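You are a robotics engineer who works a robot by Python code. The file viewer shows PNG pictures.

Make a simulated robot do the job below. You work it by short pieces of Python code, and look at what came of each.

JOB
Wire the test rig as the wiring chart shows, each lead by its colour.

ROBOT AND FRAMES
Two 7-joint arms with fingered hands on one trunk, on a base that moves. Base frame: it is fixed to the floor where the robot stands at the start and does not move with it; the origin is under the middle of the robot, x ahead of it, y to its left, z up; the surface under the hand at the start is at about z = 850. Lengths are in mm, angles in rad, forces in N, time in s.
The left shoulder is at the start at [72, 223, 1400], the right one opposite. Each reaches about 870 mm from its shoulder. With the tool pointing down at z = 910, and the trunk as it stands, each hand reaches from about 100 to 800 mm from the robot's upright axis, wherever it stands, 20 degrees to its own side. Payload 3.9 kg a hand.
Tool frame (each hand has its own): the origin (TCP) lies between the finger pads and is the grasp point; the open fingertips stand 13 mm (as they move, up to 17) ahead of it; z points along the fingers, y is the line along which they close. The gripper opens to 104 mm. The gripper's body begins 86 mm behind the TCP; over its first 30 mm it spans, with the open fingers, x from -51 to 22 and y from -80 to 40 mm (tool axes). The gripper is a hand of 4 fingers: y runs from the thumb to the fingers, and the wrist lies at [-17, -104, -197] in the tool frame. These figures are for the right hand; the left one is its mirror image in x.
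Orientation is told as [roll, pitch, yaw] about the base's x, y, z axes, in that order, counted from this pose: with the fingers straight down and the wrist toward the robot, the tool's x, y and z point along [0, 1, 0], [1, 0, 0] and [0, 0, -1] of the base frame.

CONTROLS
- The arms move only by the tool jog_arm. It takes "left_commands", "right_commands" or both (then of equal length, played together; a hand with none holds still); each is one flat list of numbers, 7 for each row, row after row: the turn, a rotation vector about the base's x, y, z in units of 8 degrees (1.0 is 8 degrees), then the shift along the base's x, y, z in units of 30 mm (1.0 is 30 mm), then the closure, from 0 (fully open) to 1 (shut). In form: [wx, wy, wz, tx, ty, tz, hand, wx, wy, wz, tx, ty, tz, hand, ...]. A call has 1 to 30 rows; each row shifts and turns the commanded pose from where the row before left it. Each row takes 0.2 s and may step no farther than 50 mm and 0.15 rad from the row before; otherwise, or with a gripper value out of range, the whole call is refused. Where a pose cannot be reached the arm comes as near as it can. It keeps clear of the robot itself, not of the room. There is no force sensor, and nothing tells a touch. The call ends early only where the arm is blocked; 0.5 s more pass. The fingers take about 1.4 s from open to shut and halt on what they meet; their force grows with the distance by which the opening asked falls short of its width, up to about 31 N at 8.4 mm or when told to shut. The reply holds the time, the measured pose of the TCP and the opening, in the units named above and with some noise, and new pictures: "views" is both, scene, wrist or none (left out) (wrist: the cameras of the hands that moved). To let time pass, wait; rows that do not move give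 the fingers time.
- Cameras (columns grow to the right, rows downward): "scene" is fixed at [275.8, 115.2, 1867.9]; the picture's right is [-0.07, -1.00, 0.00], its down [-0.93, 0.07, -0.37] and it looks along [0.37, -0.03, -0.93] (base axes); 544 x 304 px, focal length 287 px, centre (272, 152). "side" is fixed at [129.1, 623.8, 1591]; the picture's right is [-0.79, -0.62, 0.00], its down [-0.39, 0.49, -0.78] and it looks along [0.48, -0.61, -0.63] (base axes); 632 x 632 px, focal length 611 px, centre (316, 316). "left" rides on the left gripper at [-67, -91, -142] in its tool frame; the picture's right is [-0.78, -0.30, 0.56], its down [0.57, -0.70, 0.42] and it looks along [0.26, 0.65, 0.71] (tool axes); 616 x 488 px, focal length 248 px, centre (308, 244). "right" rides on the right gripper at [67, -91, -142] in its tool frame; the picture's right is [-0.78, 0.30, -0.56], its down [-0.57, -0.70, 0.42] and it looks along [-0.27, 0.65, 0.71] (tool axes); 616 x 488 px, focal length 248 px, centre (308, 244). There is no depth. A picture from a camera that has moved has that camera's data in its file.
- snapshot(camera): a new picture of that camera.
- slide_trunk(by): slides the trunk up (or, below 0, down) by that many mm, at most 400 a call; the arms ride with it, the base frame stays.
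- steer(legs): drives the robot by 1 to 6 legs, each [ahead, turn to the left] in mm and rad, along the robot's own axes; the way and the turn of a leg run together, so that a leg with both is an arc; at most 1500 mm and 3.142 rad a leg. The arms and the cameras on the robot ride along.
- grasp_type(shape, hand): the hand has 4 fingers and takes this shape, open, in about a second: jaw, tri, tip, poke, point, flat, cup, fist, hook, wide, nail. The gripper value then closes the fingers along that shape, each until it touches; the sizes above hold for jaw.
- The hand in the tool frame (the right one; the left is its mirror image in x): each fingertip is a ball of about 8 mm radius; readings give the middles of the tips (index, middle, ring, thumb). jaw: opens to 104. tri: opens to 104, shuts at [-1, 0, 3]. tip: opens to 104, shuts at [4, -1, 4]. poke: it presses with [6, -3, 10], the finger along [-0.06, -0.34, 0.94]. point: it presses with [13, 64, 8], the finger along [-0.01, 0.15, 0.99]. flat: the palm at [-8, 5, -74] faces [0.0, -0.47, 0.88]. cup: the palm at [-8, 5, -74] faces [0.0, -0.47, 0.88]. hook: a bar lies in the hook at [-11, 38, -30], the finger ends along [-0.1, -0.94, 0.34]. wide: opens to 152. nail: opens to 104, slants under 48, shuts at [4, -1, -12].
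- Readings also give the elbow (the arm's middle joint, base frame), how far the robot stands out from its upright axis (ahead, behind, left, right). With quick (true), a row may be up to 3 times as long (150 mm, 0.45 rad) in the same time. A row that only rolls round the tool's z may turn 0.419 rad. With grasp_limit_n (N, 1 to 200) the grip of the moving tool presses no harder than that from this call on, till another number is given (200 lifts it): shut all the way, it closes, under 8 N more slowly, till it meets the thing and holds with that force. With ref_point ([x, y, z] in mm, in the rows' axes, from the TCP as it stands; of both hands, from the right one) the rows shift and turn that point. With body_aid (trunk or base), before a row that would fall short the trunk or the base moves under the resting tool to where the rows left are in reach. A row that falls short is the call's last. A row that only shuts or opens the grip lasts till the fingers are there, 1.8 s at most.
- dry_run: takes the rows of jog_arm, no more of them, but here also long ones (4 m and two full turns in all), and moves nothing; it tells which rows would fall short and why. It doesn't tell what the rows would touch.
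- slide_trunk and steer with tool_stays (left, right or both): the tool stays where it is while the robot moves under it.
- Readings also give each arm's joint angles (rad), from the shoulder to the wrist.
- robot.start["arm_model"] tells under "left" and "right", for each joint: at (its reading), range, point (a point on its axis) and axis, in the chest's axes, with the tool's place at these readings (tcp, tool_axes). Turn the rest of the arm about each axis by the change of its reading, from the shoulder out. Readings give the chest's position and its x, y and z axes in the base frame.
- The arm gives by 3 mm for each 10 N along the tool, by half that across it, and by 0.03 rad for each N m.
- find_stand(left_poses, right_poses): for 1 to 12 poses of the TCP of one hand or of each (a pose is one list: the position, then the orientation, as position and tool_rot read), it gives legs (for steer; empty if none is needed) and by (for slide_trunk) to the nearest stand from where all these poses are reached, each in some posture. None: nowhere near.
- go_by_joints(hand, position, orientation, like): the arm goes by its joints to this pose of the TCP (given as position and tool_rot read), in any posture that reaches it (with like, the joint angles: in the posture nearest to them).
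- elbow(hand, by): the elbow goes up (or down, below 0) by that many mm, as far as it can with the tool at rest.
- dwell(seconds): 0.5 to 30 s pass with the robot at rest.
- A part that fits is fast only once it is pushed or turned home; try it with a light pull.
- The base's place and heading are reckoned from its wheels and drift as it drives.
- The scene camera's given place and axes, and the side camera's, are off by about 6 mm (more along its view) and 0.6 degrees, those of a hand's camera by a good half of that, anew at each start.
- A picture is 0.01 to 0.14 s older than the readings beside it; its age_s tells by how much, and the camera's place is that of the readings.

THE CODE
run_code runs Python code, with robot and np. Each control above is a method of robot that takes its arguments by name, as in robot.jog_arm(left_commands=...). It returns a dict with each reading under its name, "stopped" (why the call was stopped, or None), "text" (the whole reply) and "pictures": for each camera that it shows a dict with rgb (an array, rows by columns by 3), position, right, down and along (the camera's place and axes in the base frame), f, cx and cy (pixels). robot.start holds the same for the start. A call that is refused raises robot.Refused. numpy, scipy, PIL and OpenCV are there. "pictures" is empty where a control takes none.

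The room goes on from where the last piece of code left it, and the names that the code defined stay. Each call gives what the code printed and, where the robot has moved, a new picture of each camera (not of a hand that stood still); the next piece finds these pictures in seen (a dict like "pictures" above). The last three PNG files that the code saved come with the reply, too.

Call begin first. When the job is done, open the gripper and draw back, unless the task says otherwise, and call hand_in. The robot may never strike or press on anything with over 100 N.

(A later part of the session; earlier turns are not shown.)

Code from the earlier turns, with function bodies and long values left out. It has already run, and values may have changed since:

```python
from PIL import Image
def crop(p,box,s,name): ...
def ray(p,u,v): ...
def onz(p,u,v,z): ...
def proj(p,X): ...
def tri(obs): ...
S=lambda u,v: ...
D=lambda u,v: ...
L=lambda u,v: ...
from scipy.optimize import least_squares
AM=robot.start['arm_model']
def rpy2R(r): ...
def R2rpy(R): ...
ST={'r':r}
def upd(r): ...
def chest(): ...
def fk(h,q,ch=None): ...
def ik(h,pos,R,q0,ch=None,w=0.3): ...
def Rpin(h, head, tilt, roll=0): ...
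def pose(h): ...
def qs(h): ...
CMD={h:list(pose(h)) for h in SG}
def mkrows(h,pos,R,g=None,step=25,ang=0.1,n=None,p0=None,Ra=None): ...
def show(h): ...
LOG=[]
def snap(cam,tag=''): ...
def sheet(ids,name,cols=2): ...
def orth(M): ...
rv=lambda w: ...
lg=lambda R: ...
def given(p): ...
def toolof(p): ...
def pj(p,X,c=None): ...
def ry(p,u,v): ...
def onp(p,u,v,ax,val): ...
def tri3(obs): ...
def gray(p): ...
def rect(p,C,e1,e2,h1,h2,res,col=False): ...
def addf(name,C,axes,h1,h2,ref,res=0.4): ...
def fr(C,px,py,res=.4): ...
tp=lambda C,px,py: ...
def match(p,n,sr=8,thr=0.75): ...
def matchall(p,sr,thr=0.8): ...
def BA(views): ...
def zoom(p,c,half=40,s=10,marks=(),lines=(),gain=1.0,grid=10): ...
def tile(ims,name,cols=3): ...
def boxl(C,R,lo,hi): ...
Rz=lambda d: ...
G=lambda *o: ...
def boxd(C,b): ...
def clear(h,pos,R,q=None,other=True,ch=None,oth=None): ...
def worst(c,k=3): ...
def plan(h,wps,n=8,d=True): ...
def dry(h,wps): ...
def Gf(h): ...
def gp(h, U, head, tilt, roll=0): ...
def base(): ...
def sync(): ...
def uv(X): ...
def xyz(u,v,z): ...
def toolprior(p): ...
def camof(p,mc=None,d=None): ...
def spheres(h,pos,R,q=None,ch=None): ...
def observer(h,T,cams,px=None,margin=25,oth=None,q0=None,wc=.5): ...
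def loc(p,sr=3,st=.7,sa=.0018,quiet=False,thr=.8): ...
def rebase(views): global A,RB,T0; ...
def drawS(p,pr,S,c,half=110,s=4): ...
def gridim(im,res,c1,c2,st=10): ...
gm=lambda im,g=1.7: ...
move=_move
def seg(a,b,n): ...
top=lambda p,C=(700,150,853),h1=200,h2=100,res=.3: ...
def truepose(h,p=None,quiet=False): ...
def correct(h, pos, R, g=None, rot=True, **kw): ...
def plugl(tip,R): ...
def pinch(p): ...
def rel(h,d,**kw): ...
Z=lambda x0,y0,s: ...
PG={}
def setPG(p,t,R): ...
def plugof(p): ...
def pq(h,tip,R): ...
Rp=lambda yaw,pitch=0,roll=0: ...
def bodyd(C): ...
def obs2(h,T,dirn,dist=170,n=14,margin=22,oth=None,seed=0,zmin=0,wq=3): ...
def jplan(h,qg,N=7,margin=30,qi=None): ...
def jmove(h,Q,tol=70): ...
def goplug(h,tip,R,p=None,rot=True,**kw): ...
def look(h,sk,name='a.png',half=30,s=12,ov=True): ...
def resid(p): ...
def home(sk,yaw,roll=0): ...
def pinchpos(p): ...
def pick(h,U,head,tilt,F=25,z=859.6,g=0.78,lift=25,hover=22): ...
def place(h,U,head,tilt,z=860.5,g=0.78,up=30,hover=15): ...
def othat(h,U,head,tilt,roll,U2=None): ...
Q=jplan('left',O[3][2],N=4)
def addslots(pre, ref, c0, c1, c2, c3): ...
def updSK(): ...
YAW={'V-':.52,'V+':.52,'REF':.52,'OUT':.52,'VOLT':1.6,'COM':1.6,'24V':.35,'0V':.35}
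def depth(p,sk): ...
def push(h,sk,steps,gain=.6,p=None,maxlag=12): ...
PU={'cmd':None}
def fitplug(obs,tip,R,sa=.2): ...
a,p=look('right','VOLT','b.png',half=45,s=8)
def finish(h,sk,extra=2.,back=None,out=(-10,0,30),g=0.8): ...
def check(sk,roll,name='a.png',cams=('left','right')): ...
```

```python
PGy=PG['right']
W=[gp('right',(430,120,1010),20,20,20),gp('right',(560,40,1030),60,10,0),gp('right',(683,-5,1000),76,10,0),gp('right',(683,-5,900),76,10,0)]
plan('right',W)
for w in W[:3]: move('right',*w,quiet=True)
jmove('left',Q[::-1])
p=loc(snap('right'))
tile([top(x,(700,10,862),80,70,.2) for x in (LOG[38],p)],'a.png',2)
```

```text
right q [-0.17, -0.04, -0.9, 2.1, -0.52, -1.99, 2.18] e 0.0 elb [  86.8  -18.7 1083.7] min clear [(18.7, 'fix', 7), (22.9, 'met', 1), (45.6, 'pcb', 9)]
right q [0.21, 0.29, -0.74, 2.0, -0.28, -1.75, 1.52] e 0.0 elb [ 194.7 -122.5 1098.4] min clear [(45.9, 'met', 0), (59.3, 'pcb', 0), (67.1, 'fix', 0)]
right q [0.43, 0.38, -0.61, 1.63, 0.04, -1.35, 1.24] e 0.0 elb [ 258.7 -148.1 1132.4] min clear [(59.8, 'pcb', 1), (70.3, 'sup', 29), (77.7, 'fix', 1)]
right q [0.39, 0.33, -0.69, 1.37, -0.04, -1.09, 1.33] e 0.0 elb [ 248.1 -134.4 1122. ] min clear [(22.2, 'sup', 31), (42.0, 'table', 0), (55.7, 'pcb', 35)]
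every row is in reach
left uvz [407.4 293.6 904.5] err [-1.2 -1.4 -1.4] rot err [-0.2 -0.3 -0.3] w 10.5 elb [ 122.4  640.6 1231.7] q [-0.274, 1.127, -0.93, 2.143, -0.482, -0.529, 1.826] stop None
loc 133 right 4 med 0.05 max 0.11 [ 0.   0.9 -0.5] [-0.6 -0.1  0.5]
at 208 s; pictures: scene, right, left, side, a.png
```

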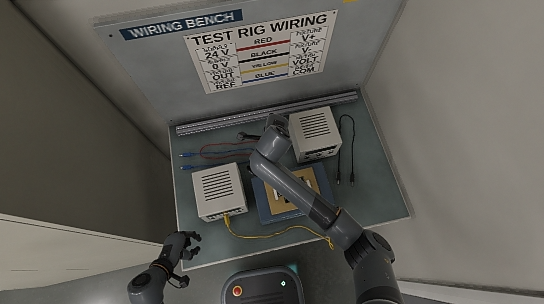

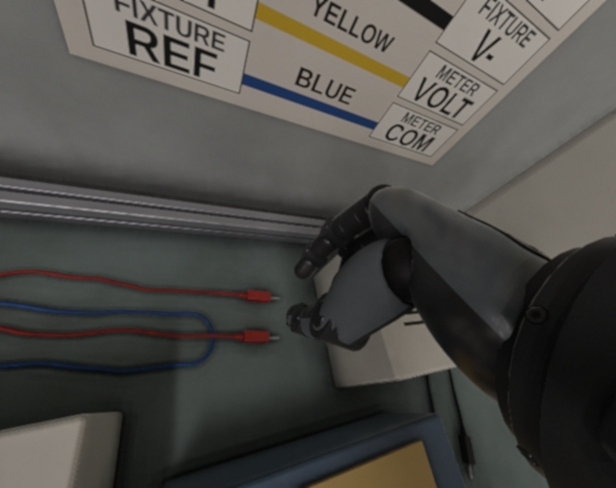

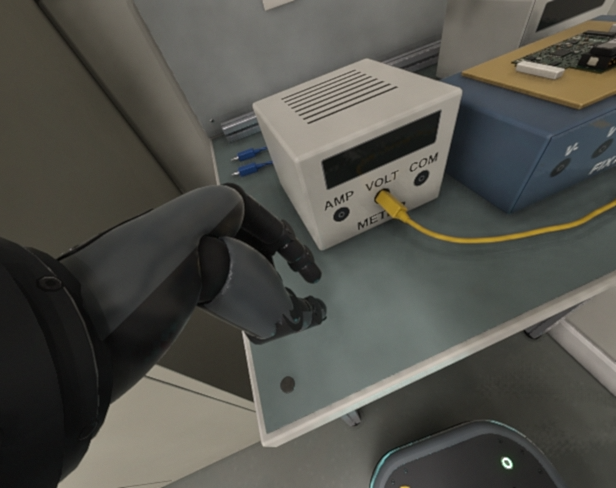

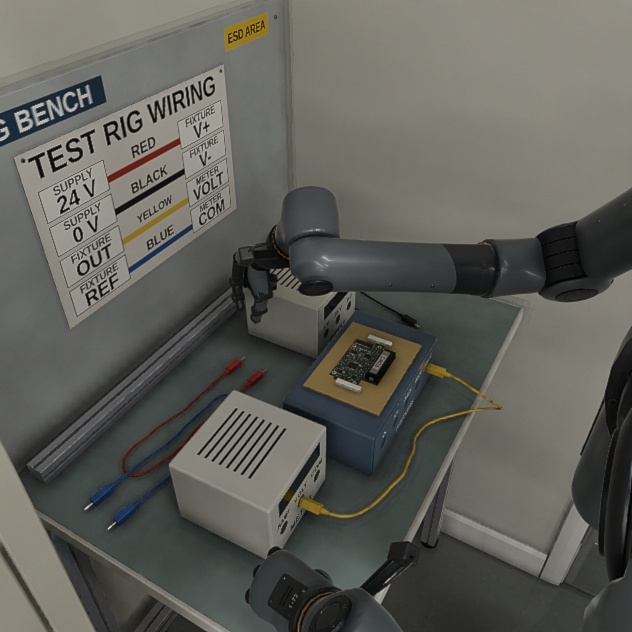

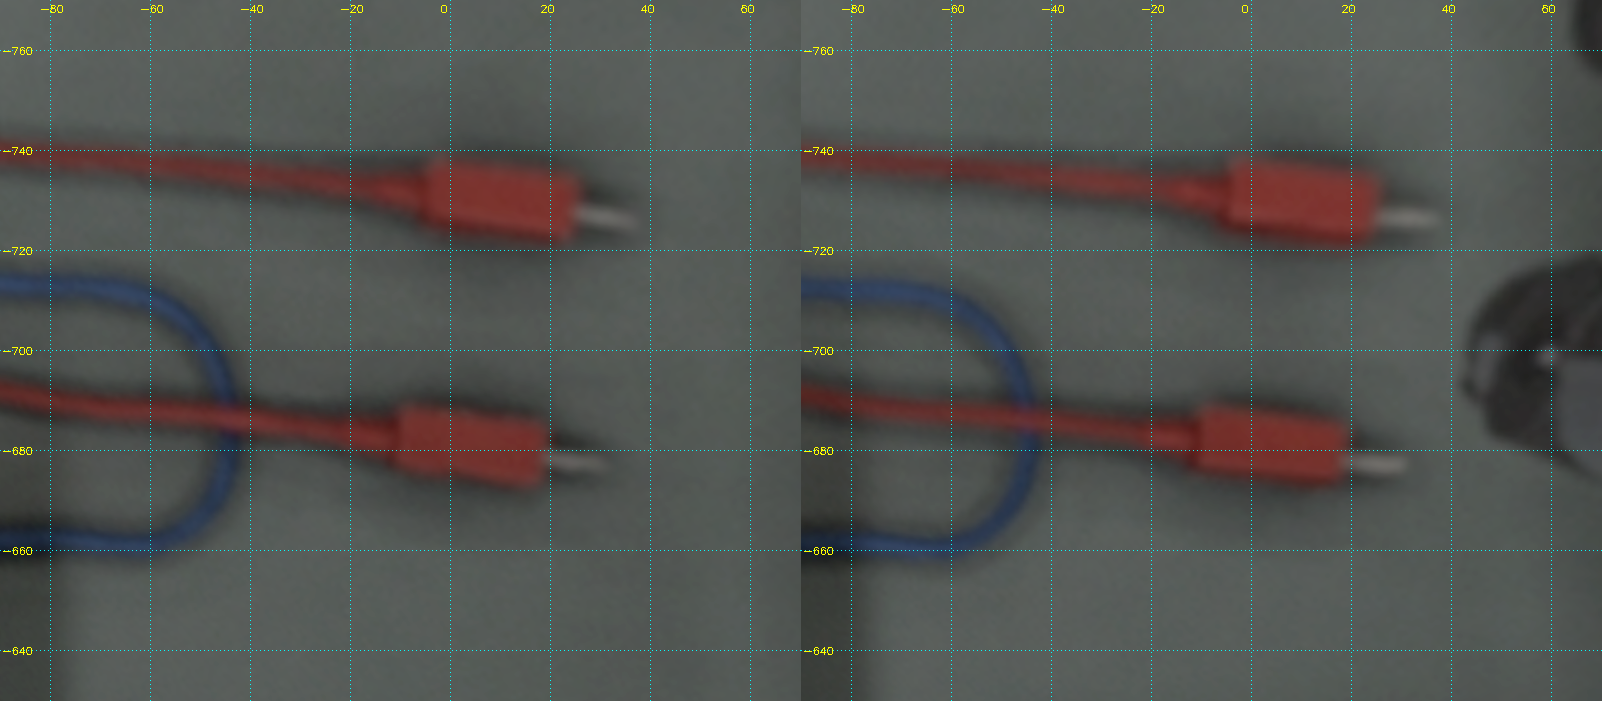

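```python
plan('right',[gp('right',(681.8,-4.5,860),76,6),gp('right',(692,86,870),76,6)],d=False)
p0,p=pick('right',(681.8,-4.5),76,6,F=10,lift=14,g=.8)
move('right',*gp('right',(692,90,874),77,6),step=10,quiet=True)
p1=loc(snap('right'))
tile([zoom(x,(290,295),100,3,gain=1.5,grid=20) for x in (p0,p,p1)],'a.png',3)
```

```text
right q [0.44, 0.31, -0.79, 1.2, -0.09, -1.02, 1.42] e 0.0 elb [ 260.3 -126.6 1129.2] min clear [(2.0, 'table', 0), (25.5, 'pcb', 36), (25.7, 'sup', 31)]
right q [0.55, 0.13, -0.86, 1.05, -0.14, -1.09, 1.51] e 0.0 elb [ 287.5  -70.1 1136.5] min clear [(3.2, 'table', 0), (12.8, 'met', 35), (27.3, 'pcb', 36)]
loc 134 right 2 med 0.03 max 0.03 [ 0.1  0.1 -0.2] [0.1 0.1 0.1]
correct [ 0.4 -2.1  1.4] [-0.1 -0.1 -0. ]
loc 135 right 2 med 0.05 max 0.07 [0.7 0.1 0.7] [-0.6  0.1  0.6]
hover err [-1.   0.2  0.2]
no features 136
low err [ 0.4 -0.7  3. ]
no features 137
at [681.1  -4.1 860.4]
widths 8.5 6.9
no features 138
lifted [681.6  -4.2 873.8] 8.9 [[6.7, 8.5, 4.0], [-11.0, -2.3, -57.4], [-29.9, -4.7, -65.7], [-0.9, -12.6, 1.9]]
loc 139 right 1 med 0.05 max 0.05 [0.4 0.3 0.3] [-0.9 -0.   1. ]
at 217 s; pictures: scene, right, side, a.png
```

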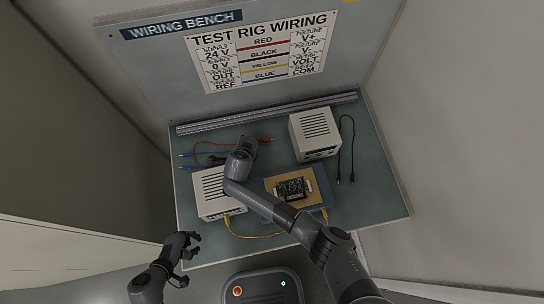

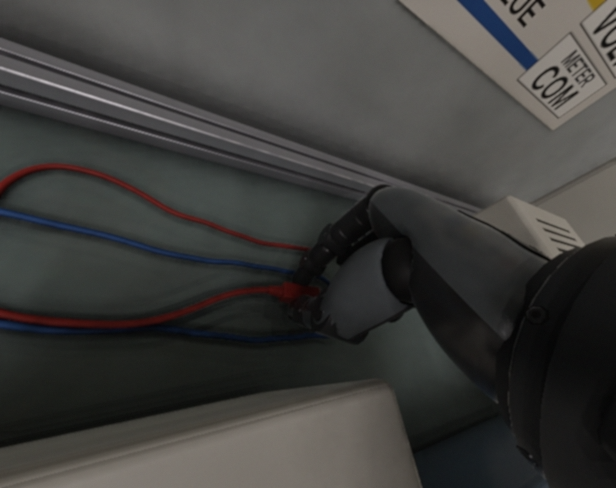

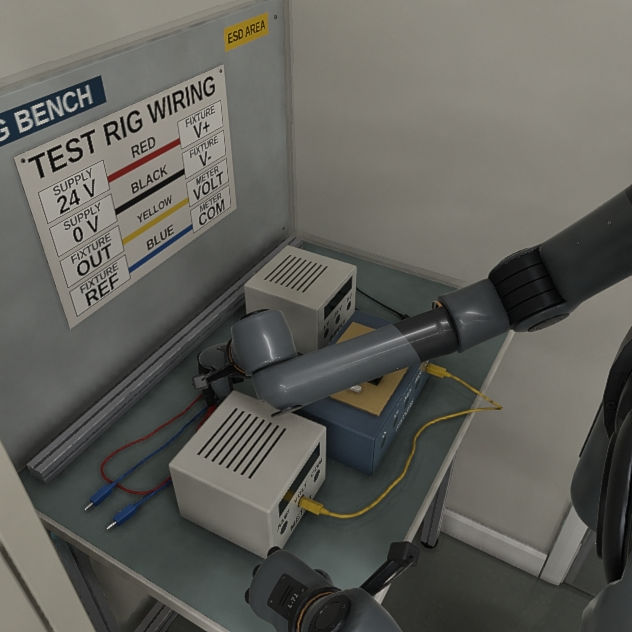

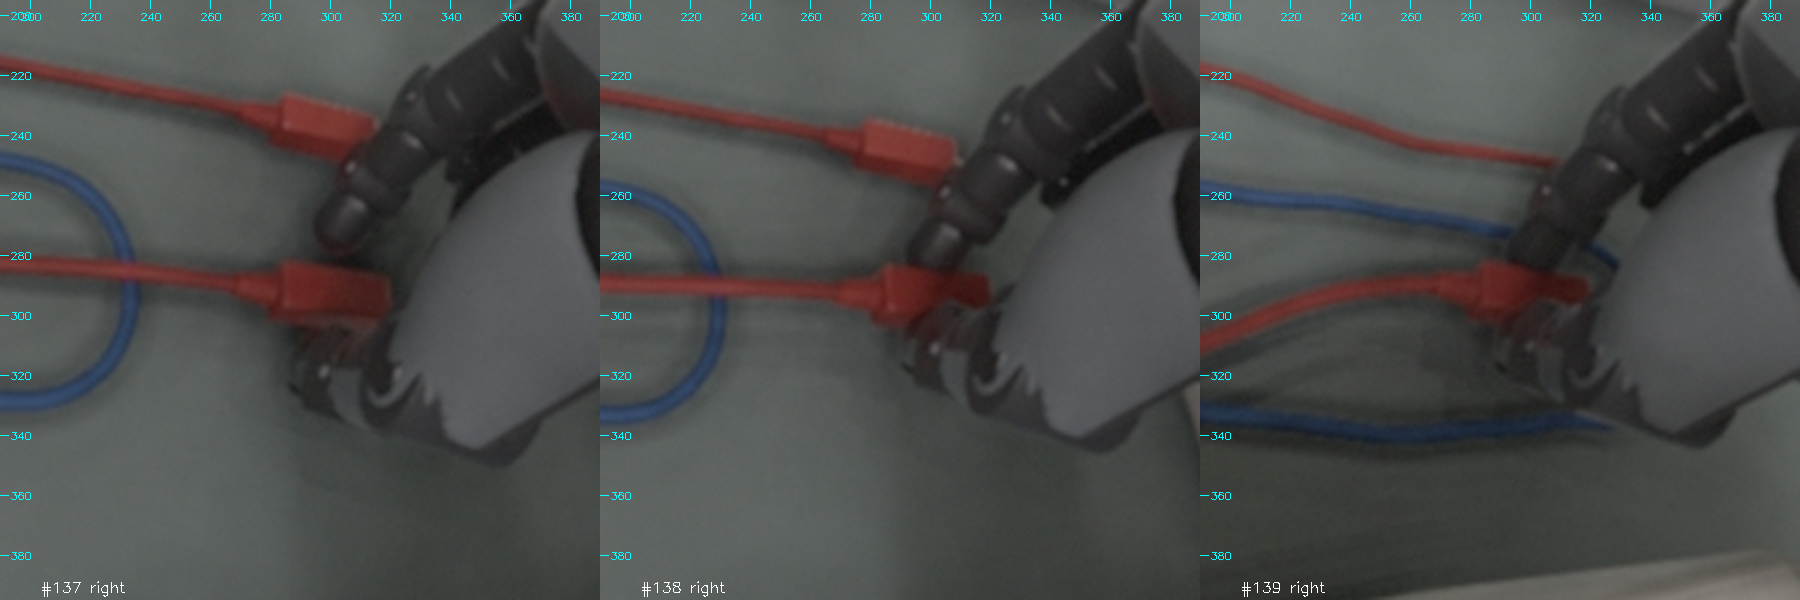

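```python
print(worst(clear('right',*pose('right'),qs('right')),4))
for U,hd in [((692,84,860.5),77),((694,84,860.5),85)]:
    p_,R_=gp('right',U,hd,6);q,e=ik('right',p_,R_,qs('right'));print(worst(clear('right',p_,R_,q),3))
p=place('right',(693,83),82,6,z=860.8,g=.83,up=40,hover=10)
move('right',*gp('right',(700,170,1010),80,20),quiet=True)
p=loc(snap('right'))
Image.fromarray(top(p,(700,170,856),190,90,.28)).save('a.png')
```

```text
[(9.6, 'met', 35), (14.1, 'table', 0), (52.3, 'fix', 35), (54.8, 'pcb', 36)]
[(2.5, 'table', 0), (9.6, 'met', 35), (42.7, 'pcb', 36)]
[(2.5, 'table', 0), (16.7, 'met', 35), (39.7, 'pcb', 36)]
no features 140
no features 141
down at [693.7  82.5 862.1]
loc 142 right 1 med 0.02 max 0.02 [0.2 0.1 0. ] [-0.2  0.1  0.4]
loc 143 right 7 med 0.03 max 0.05 [ 0.2 -0.4  0.4] [-1.2 -0.2  0.5]
at 224 s; pictures: scene, right, side, a.png
```

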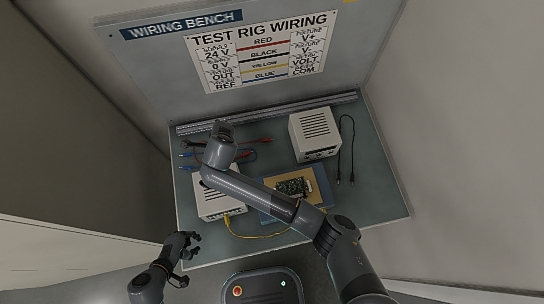

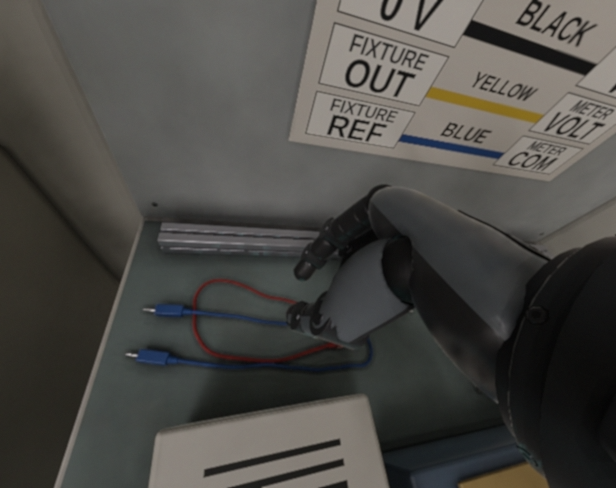

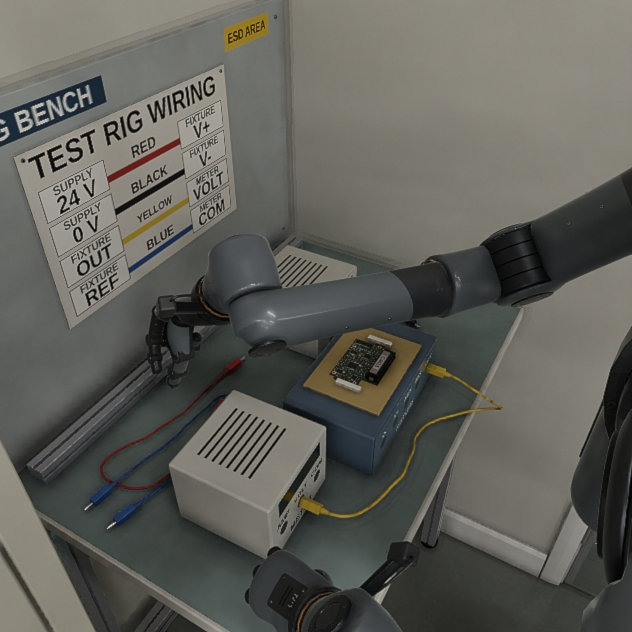

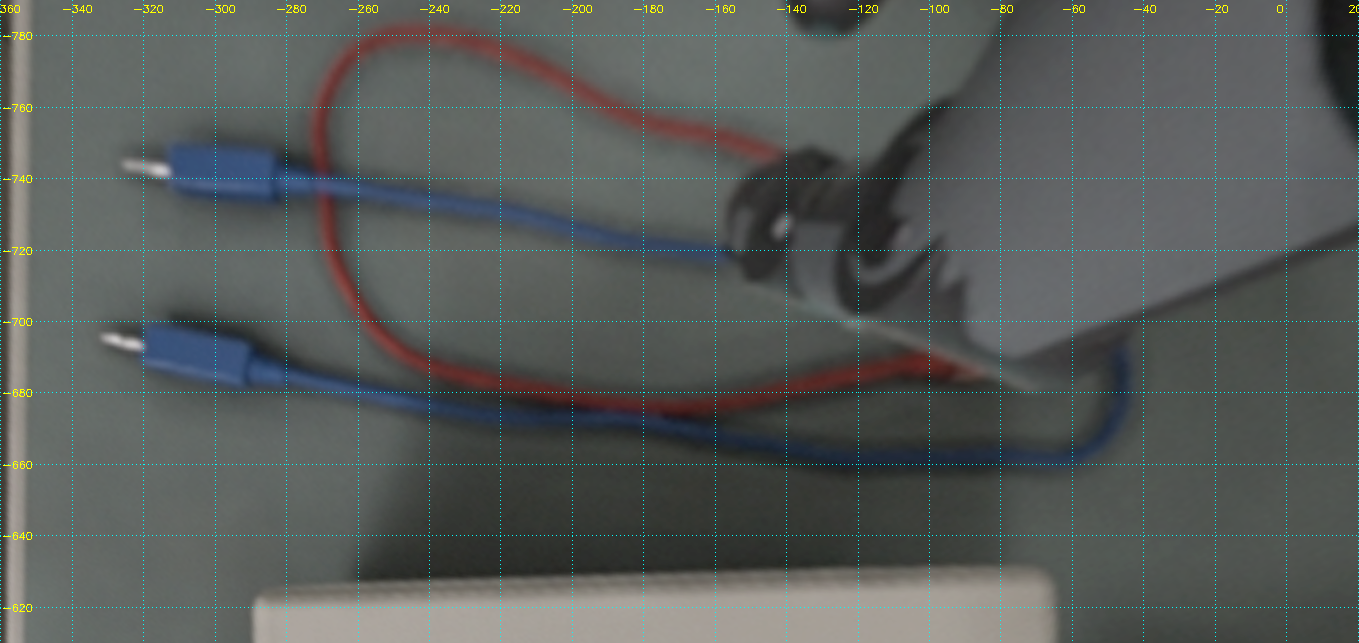

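```python
cp,cR=chest()
for cz in (1371,1300,1240):
  ch=(np.r_[cp[:2],cz],cR)
  for h,U,hd,tl in [('right',(690.5,301,860),72,12),('right',(690.5,301,860),72,20),('right',(742,294,860),78,22),('left',(690.5,304,860),-94,5),('left',(742,297,860),-88,5),('right',(455,143,896),-6,20)]:
    p_,R_=gp(h,U,hd,tl,35 if U[0]<500 else 0);q,e=ik(h,p_,R_,qs(h) if h=='right' else np.array([.5,.3,-.6,1.2,0,-1,1]),ch);print(cz,h,U,tl,q.round(2).tolist(),round(e),worst(clear(h,p_,R_,q,other=False,ch=ch),3)[1:])
tile([top(x,(715,290,862),60,60,.15) for x in (LOG[143],LOG[39])],'a.png',2)
```

```text
1371 right (690.5, 301, 860) 12 [1.2, -0.38, -2.33, 0.4, 1.22, -0.8, 2.22] 13 [(2.0, 'table', 0), (76.2, 'cab', 38)]
1371 right (690.5, 301, 860) 20 [1.12, -0.36, -2.2, 0.34, 1.03, -0.72, 2.27] 0 [(2.0, 'table', 0), (97.6, 'cab', 38)]
1371 right (742, 294, 860) 22 [1.19, -0.33, -2.55, 0.35, 1.35, -0.46, 2.26] 22 [(2.8, 'met', 36), (91.1, 'back', 6)]
1371 left (690.5, 304, 860) 5 [0.29, 0.37, -0.6, 1.34, -0.04, -0.93, 1.07] 0 [(21.1, 'met', 38), (48.4, 'cab', 42)]
1371 left (742, 297, 860) 5 [0.46, 0.27, -0.58, 1.07, -0.07, -0.9, 1.15] 0 [(31.0, 'met', 36), (54.2, 'cab', 41)]
1371 right (455, 143, 896) 20 [-0.2, -0.07, -0.78, 1.81, -0.29, -1.66, 2.7] 0 [(15.4, 'met', 1), (27.5, 'pcb', 10)]
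1300 right (690.5, 301, 860) 12 [1.07, -0.22, -1.42, 0.66, 0.41, -1.15, 2.01] 0 [(2.0, 'table', 0), (76.2, 'cab', 38)]
1300 right (690.5, 301, 860) 20 [1.03, -0.07, -1.44, 0.87, 0.36, -1.09, 2.15] 0 [(2.0, 'table', 0), (86.0, 'pcb', 41)]
1300 right (742, 294, 860) 22 [1.06, -0.23, -1.28, 0.45, 0.39, -0.8, 1.86] 0 [(2.8, 'met', 36), (91.1, 'back', 6)]
1300 left (690.5, 304, 860) 5 [0.28, 0.4, -0.53, 1.56, 0.02, -1.12, 0.99] 0 [(21.1, 'met', 38), (45.3, 'cab', 42)]
1300 left (742, 297, 860) 5 [0.45, 0.32, -0.53, 1.32, -0.01, -1.11, 1.07] 0 [(31.0, 'met', 36), (45.8, 'cab', 41)]
1300 right (455, 143, 896) 20 [-0.18, -0.12, -0.8, 1.97, -0.33, -1.86, 2.64] 0 [(15.4, 'met', 1), (27.5, 'pcb', 10)]
1240 right (690.5, 301, 860) 12 [1.09, -0.1, -1.3, 0.92, 0.38, -1.33, 1.97] 0 [(2.0, 'table', 0), (69.8, 'pcb', 41)]
1240 right (690.5, 301, 860) 20 [1.02, -0.0, -1.29, 1.07, 0.31, -1.26, 2.05] 0 [(2.0, 'table', 0), (44.4, 'pcb', 41)]
1240 right (742, 294, 860) 22 [1.11, -0.03, -1.29, 0.84, 0.44, -1.01, 1.9] 0 [(2.8, 'met', 36), (58.9, 'pcb', 41)]
1240 left (690.5, 304, 860) 5 [0.31, 0.42, -0.48, 1.71, 0.07, -1.28, 0.94] 0 [(21.1, 'met', 38), (42.5, 'cab', 42)]
1240 left (742, 297, 860) 5 [0.47, 0.35, -0.48, 1.47, 0.03, -1.26, 1.02] 0 [(31.0, 'met', 36), (39.3, 'cab', 41)]
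1240 right (455, 143, 896) 20 [-0.21, -0.29, -0.78, 2.04, -0.49, -1.99, 2.49] 0 [(15.4, 'met', 1), (27.5, 'pcb', 10)]
at 224 s; pictures: a.png
```

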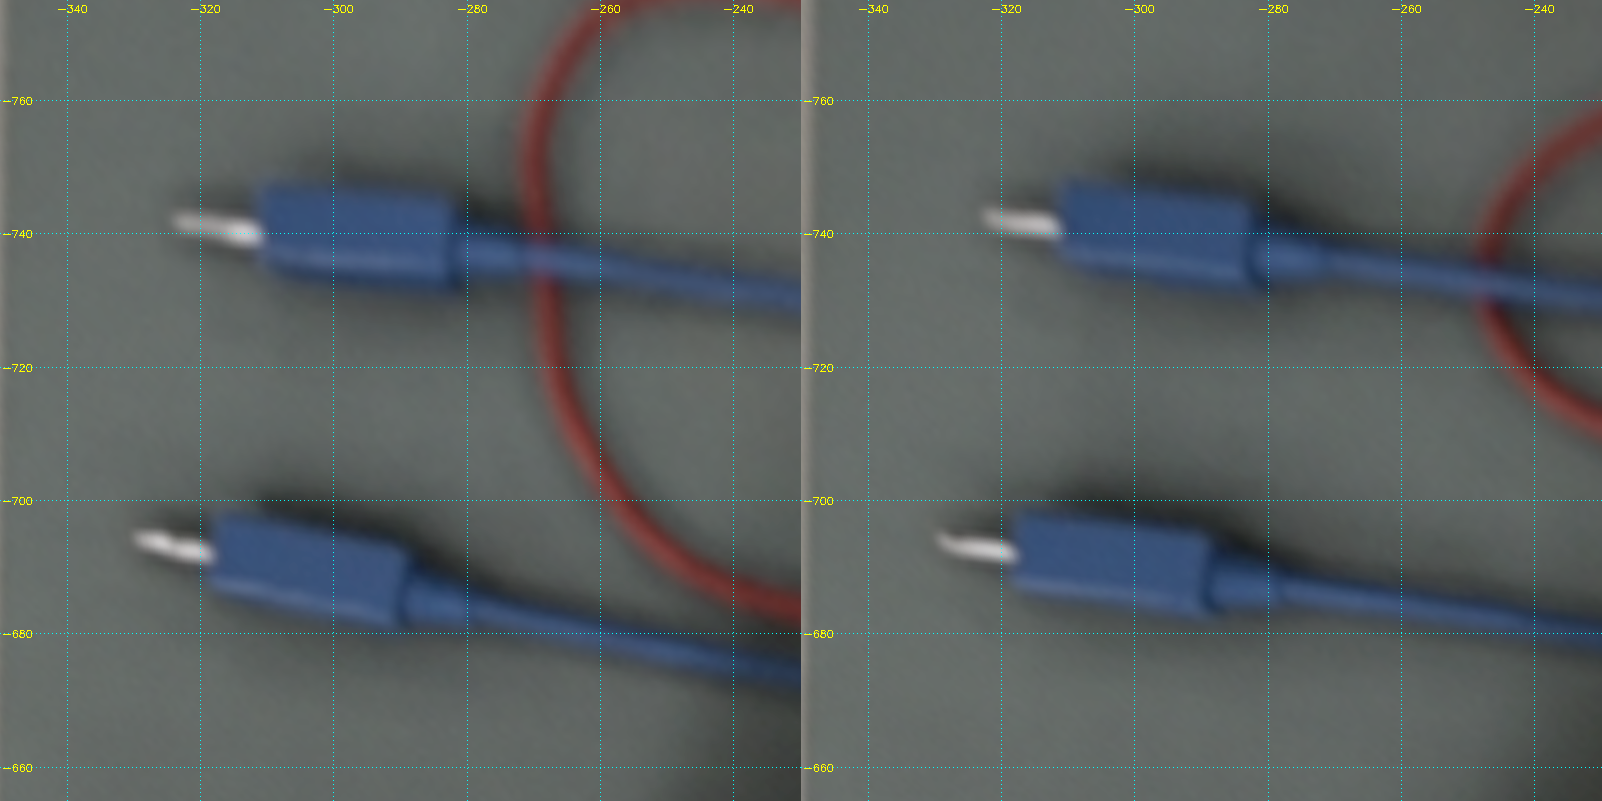

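```python
W=[gp('right',(600,0,1040),70,20),gp('right',(470,-120,1020),60,25)]
plan('right',W,d=False)
for w in W: move('right',*w,quiet=True)
def qfor(h,pr,q0=None):
    q,e=ik(h,*pr,qs(h) if q0 is None else np.array(q0,float));print('ik',q.round(2).tolist(),round(e,1),worst(clear(h,*pr,q)));return q
Q=jplan('left',qfor('left',gp('left',(690,320,930),-94,8),[.2,.35,-.55,1.5,0,-1,1]),N=5)
for U,hd,tl in [((690,200,1130),-94,8),((650,320,1100),-70,8),((520,320,1000),-40,8),((390,300,880),-28,8)]: qfor('left',gp('left',U,hd,tl),Q[-1])
```

```text
right q [0.25, 0.6, -0.65, 2.07, 0.11, -1.43, 1.53] e 0.0 elb [ 198.7 -209.4 1137.2] min clear [(51.3, 'met', 1), (78.7, 'pcb', 1), (96.1, 'fix', 1)]
right q [-0.42, 0.81, -0.32, 2.4, 0.05, -1.16, 1.6] e 0.0 elb [  10.1 -249.8 1177.7] min clear [(56.0, 'pcb', 0), (77.0, 'fix', 0), (84.7, 'sup', 3)]
ik [0.25, 0.42, -0.48, 1.58, 0.08, -1.08, 0.94] 0.0 [(31.0, 'cab', 42), (51.1, 'met', 16), (72.0, 'table', 0)]
  [480. 310. 903.] elb [ 138.  621. 1199.] [(23.4, 'met', 3), (40.1, 'table', 1)]
  [542. 322. 907.] elb [ 158.  598. 1171.] [(33.1, 'met', 0), (40.8, 'table', 1)]
  [594. 330. 915.] elb [ 181.  570. 1148.] [(43.8, 'met', 0), (45.8, 'cab', 43)]
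  [636. 333. 922.] elb [ 206.  541. 1131.] [(29.9, 'cab', 43), (50.4, 'met', 0)]
  [668. 334. 928.] elb [ 232.  510. 1121.] [(28.4, 'cab', 43), (50.4, 'met', 16)]
  [690. 324. 933.] elb [ 258.  478. 1117.] [(30.6, 'cab', 42), (50.5, 'met', 16)]
every row is in reach
ik [0.58, 0.25, -0.5, 1.78, 0.08, -1.65, 1.0] 0.0 [(57.0, 'cab', 40), (138.3, 'back', 6), (163.5, 'met', 1)]
ik [0.33, 0.3, -0.38, 1.96, -0.14, -1.77, 1.17] 0.0 [(76.1, 'cab', 42), (135.6, 'met', 1), (184.1, 'back', 6)]
ik [-0.09, 0.11, -0.58, 2.02, -0.63, -1.85, 1.65] 0.0 [(49.0, 'met', 1), (94.0, 'cab', 31), (142.0, 'table', 0)]
ik [-0.44, 0.14, -0.79, 1.89, -0.79, -1.7, 2.14] 0.0 [(22.0, 'table', 0), (71.4, 'met', 38), (135.2, 'fix', 38)]
at 228 s; pictures: scene, right, side
```

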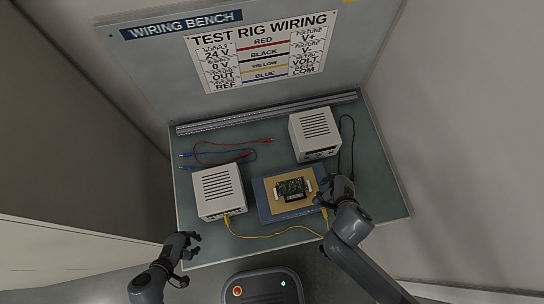

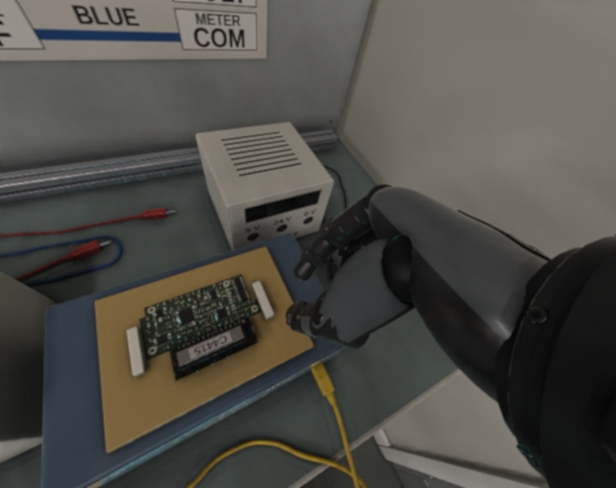

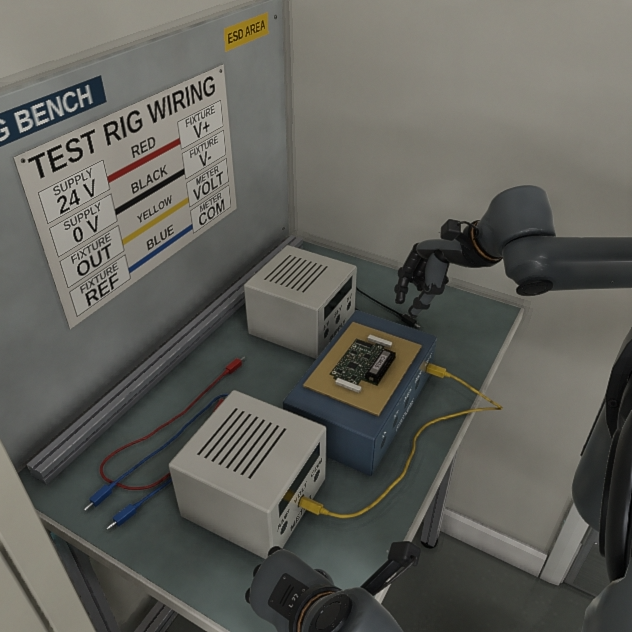

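```python
print(tri3([(LOG[28],285,396),(LOG[31],386,378),(LOG[29],90,462)]))
def qbest(h,pr,q0=None,margin=60):
    rg=np.array(AM[h]['range']);q0=qs(h) if q0 is None else np.array(q0,float);o='left' if h=='right' else 'right';oth=spheres(o,*CMD[o],qs(o))
    def f(q):
        p,R,_=fk(h,q);c=clear(h,p,R,q,oth=oth);C,r=spheres(h,p,R,q)
        return np.r_[(p-pr[0])*3,600*lg(R@pr[1].T),np.concatenate([np.minimum(v[-5:]-margin,0) for v in c.values()])*.3,np.minimum(bodyd(C[-5:])-r[-5:]-20,0)*.3,(q-q0)*2,np.maximum(np.abs(q-rg.mean(1))-(np.ptp(rg,axis=1)/2-.35),0)*40]
    q=least_squares(f,np.clip(q0,rg[:,0]+.06,rg[:,1]-.06),bounds=(rg[:,0]+.05,rg[:,1]-.05),max_nfev=80).x
    p,R,pts=fk(h,q);print('qbest',q.round(2).tolist(),'e',round(np.linalg.norm(p-pr[0]),1),'elb',uv(pts[3]).round(),worst(clear(h,p,R,q,oth=oth)));return q
qg=qbest('left',gp('left',(690,315,930),-94,8),Q[-1],margin=80)
Q=jplan('left',qg,N=5,margin=45)
```

```text
(array([470.1, 496.5,  58.8]), [[0.4, -3.2], [-0.4, 1.2], [0.6, 1.6]])
qbest [0.2, -0.02, -0.11, 1.52, -0.18, -1.09, 0.54] e 0.0 elb [ 236.  367. 1094.] [(46.9, 'met', 16), (72.0, 'table', 0), (74.7, 'cab', 37)]
  [506. 325. 909.] elb [ 133.  612. 1188.] [(26.1, 'met', 3), (42.1, 'table', 1)]
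  [580. 343. 926.] elb [ 149.  573. 1148.] [(48.6, 'met', 3), (49.0, 'table', 1)]
  [634. 351. 942.] elb [ 169.  524. 1116.] [(44.9, 'cab', 43), (63.9, 'met', 3)]
  [670. 352. 951.] elb [ 193.  471. 1097.] [(41.7, 'cab', 43), (67.3, 'met', 15)]
  [689. 346. 947.] elb [ 216.  419. 1090.] [(46.7, 'cab', 43), (53.3, 'body', 44)]
  [690. 319. 933.] elb [ 236.  367. 1094.] [(19.9, 'body', 44), (46.9, 'met', 16)]
every row is in reach
at 228 s; pictures: scene, side
```

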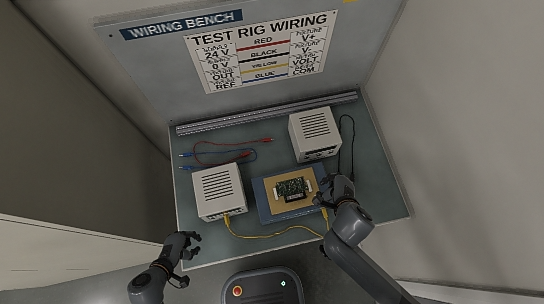

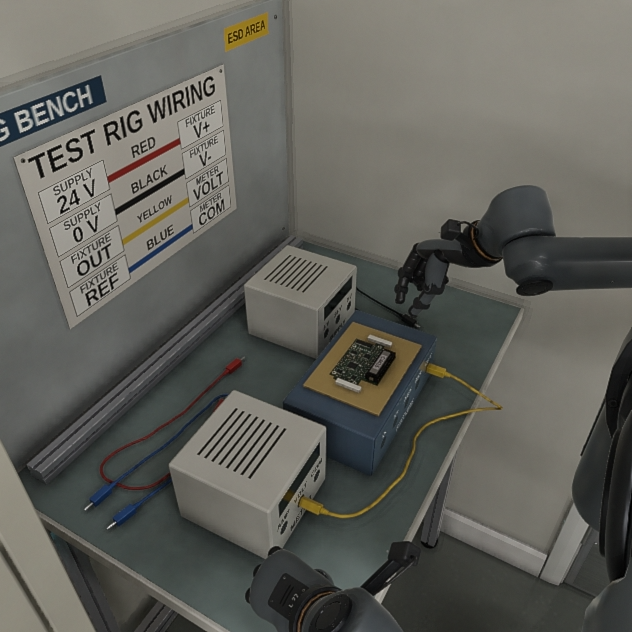

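```python
def armclear(h,q,pos,R):
    c=clear(h,pos,R,q);return min((round(float(v[-5:].min()),1),k) for k,v in c.items())
def smove(h,pos,R,lim=25,d=60,ang=.25,g=None,step=25,quiet=True):
    p0,Ra=CMD[h];w=lg(R@Ra.T);k=max(1,int(np.ceil(max(np.linalg.norm(pos-p0)/d,np.linalg.norm(w)/ang))))
    for i in range(1,k+1):
        pp=p0+(pos-p0)*i/k;RR=rv(w*i/k)@Ra
        for t in range(4):
            q,e=ik(h,pp,RR,qs(h));c=armclear(h,q,pp,RR)
            if c[0]>=lim: break
            if t==3: raise RuntimeError('arm clearance %s'%(c,))
            upd(robot.elbow(hand=h,by=-15 if c[1] in('cab','wall','arm') else 15));print('elbow',c,uv(ST['r'][h+'_elbow']))
        move(h,pp,RR,g=g,step=step,quiet=True)
        c=armclear(h,qs(h),pp,RR)
        if c[0]<lim-12: show(h);raise RuntimeError('arm close %s'%(c,))
    if not quiet: show(h);print(worst(clear(h,*pose(h),qs(h))))
move('left',xyz(430,320,930),Rpin('left',-90,10,0),quiet=True)
upd(robot.elbow(hand='left',by=-120));show('left')
for U in [(560,330,940),(690,315,930)]: smove('left',*gp('left',U,-94,8),quiet=False,g=.8)
```

```text
left uvz [429.7 316.5 928.1] err [ 0.3 -3.5 -1.9] rot err [ 0.1 -0.3 -0.5] w 10.5 elb [  -9.4  467.1 1135.4] q [-0.635, 0.326, -0.464, 2.283, -0.152, -0.927, 0.576] stop None
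left uvz [560.3 334.2 942.4] err [ 0.3 -0.2 -0.5] rot err [ 0.  -0.2 -0.3] w 18.7 elb [ 118.6  441.2 1089.1] q [-0.208, 0.216, -0.351, 2.014, -0.154, -1.159, 0.721] stop None
[(55.2, 'met', 0), (61.0, 'cab', 37), (81.5, 'table', 1)]
left uvz [689.1 319.1 931. ] err [-0.9 -0.5 -1.9] rot err [-0.  -0.2 -0.2] w 18.7 elb [ 242.1  424.9 1097.8] q [0.208, 0.202, -0.307, 1.553, -0.047, -1.098, 0.749] stop None
[(45.7, 'met', 16), (62.6, 'cab', 42), (70.1, 'table', 1)]
at 236 s; pictures: scene, left, side
```

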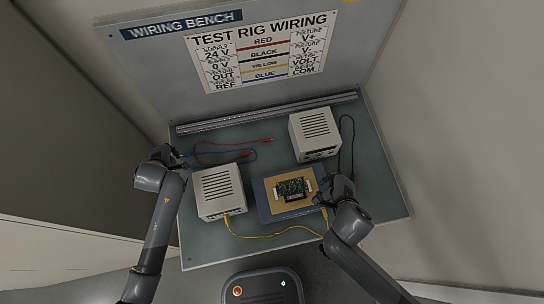

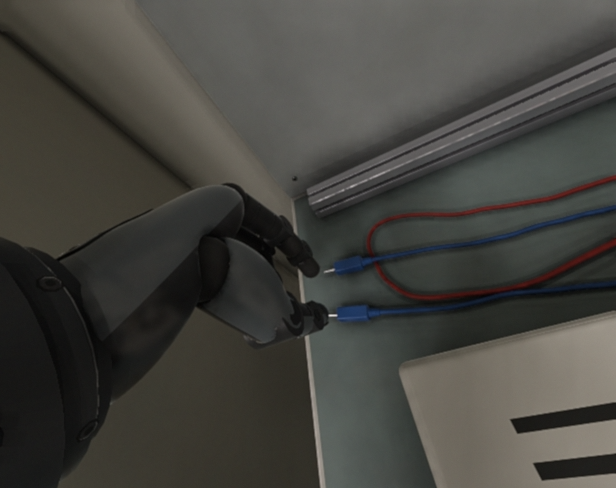

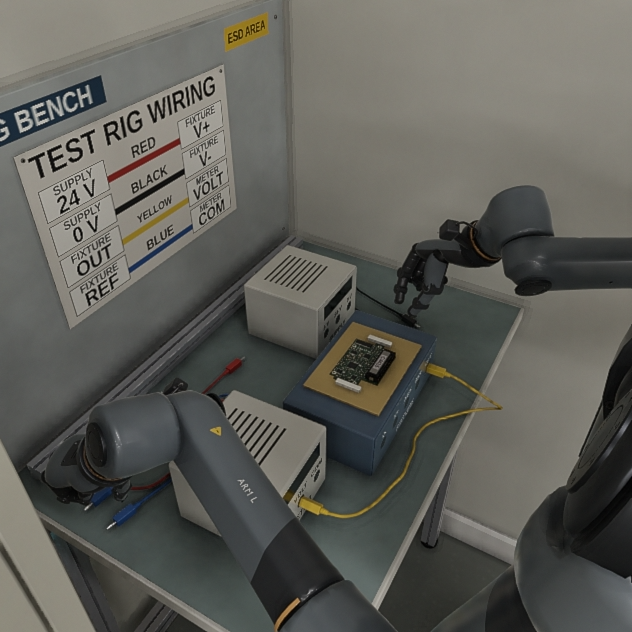

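```python
a=loc(snap('left'))
Image.fromarray(top(a,(715,290,862),60,60,.15)).save('b.png')
p0,p=pick('left',(690.3,303.3),-94,8,F=14,lift=20,g=.78)
tile([zoom(x,(316,295),50,7,gain=1.5) for x in (p0,p)],'a.png',2)
W=[gp('left',U,hd,8) for U,hd in [((700,250,1020),-94),((700,190,1130),-94),((670,310,1110),-75),((540,325,1010),-45),((400,305,900),-28)]]
plan('left',W)
```

```text
no features 144
no features 145
correct [-0.1  3.9 -0.3] [-0.1  0.4  0.2]
no features 146
hover err [-1.1  1.  -1.2]
no features 147
low err [0.9 0.3 1.9]
no features 148
at [691.7 303.8 859.8]
widths 4.8 4.4
no features 149
lifted [689.8 303.8 880.4] 4.4 [[-7.0, 9.0, 3.6], [11.1, -2.4, -57.3], [30.0, -5.0, -64.6], [0.8, -11.6, 3.2]]
left q [0.36, 0.18, -0.39, 1.65, -0.05, -1.36, 0.84] e 0.0 elb [ 285.2  407.6 1113.5] min clear [(30.0, 'met', 16), (40.5, 'table', 0), (65.3, 'cab', 42)]
left q [0.58, 0.08, -0.4, 1.69, -0.06, -1.63, 0.87] e 0.0 elb [ 335.3  366.9 1144. ] min clear [(81.9, 'met', 1), (87.7, 'cab', 40), (128.3, 'back', 6)]
left q [0.37, 0.16, -0.29, 1.88, -0.2, -1.72, 0.99] e 0.0 elb [ 288.4  405.6 1114.9] min clear [(89.1, 'cab', 40), (132.3, 'back', 6), (145.0, 'met', 1)]
left q [-0.07, 0.07, -0.51, 2.01, -0.63, -1.78, 1.5] e 0.0 elb [ 155.5  393.1 1081.2] min clear [(59.5, 'met', 1), (86.3, 'cab', 31), (152.0, 'table', 0)]
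left q [-0.47, 0.06, -0.74, 1.93, -0.86, -1.69, 2.04] e 0.0 elb [  33.9  388.7 1102.8] min clear [(29.2, 'met', 12), (42.0, 'table', 0), (89.9, 'cab', 31)]
every row is in reach
at 243 s; pictures: scene, left, side, b.png, a.png
```

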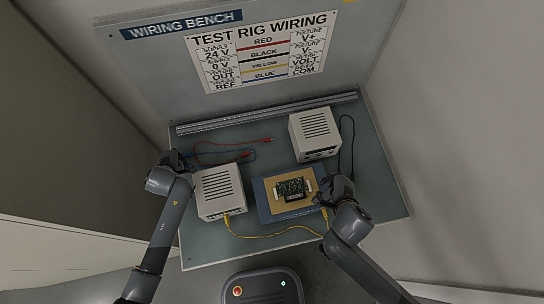

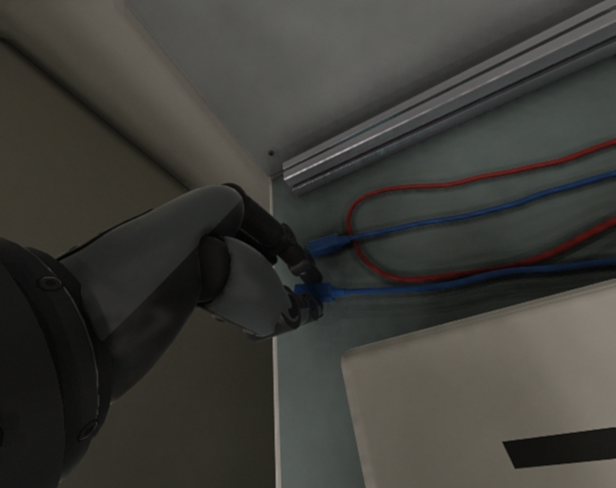

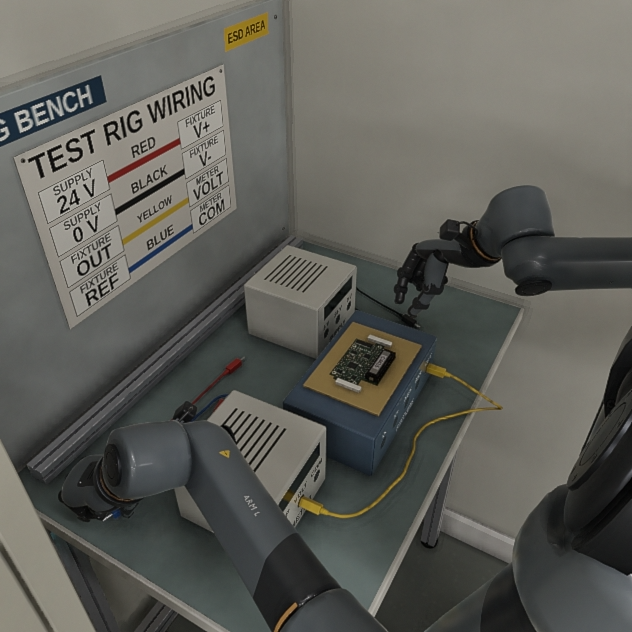

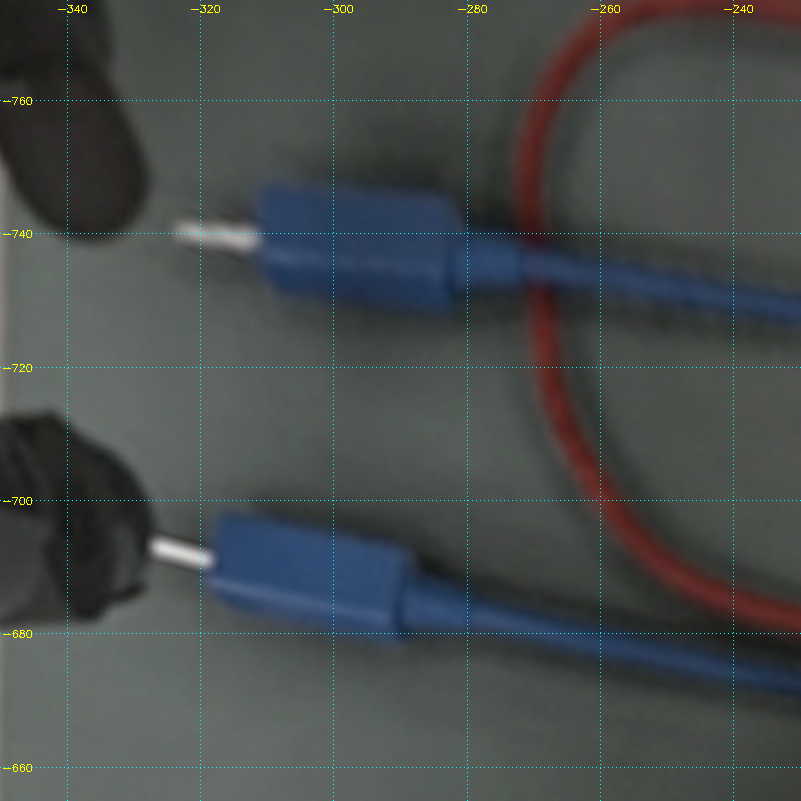

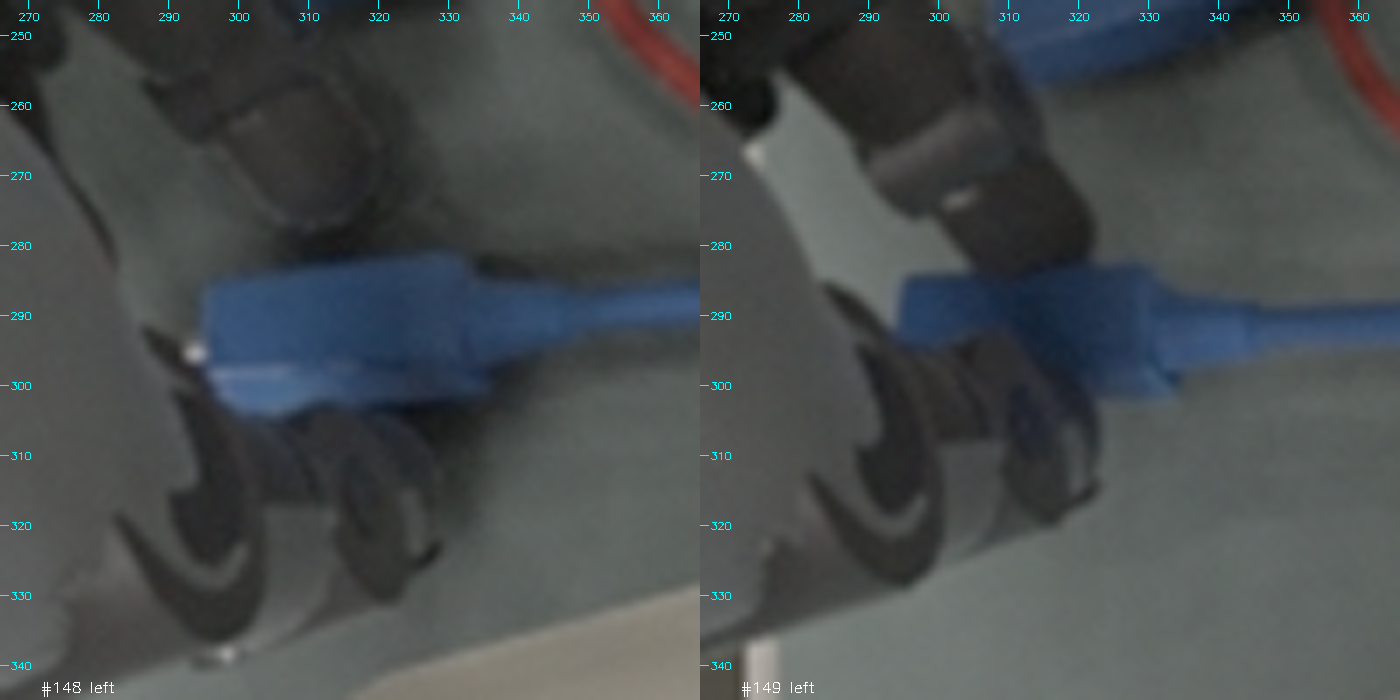

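```python
smove('left',*W[0],step=15,quiet=False);s1=snap('scene')
smove('left',*W[1],step=15,quiet=False)
b=snap('right');crop(b,(0,100,300,400),3,'a.png')
```

```text
left uvz [ 699.1  252.  1020.8] err [-0.6 -2.6 -2.1] rot err [ 0.  -0.2 -0.3] w 5.2 elb [ 288.3  424.8 1115.6] q [0.374, 0.243, -0.442, 1.665, -0.009, -1.353, 0.902] stop None
[(69.8, 'met', 1), (80.4, 'cab', 41), (129.4, 'back', 6)]
left uvz [ 698.7  192.  1131.2] err [-1.  -2.7 -1.7] rot err [ 0.  -0.2 -0.3] w 5.2 elb [ 344.8  393.6 1149.3] q [0.6, 0.194, -0.48, 1.723, 0.037, -1.632, 0.97] stop None
[(64.5, 'cab', 40), (129.8, 'back', 6), (164.3, 'met', 1)]
at 250 s; pictures: scene, left, side, a.png
```

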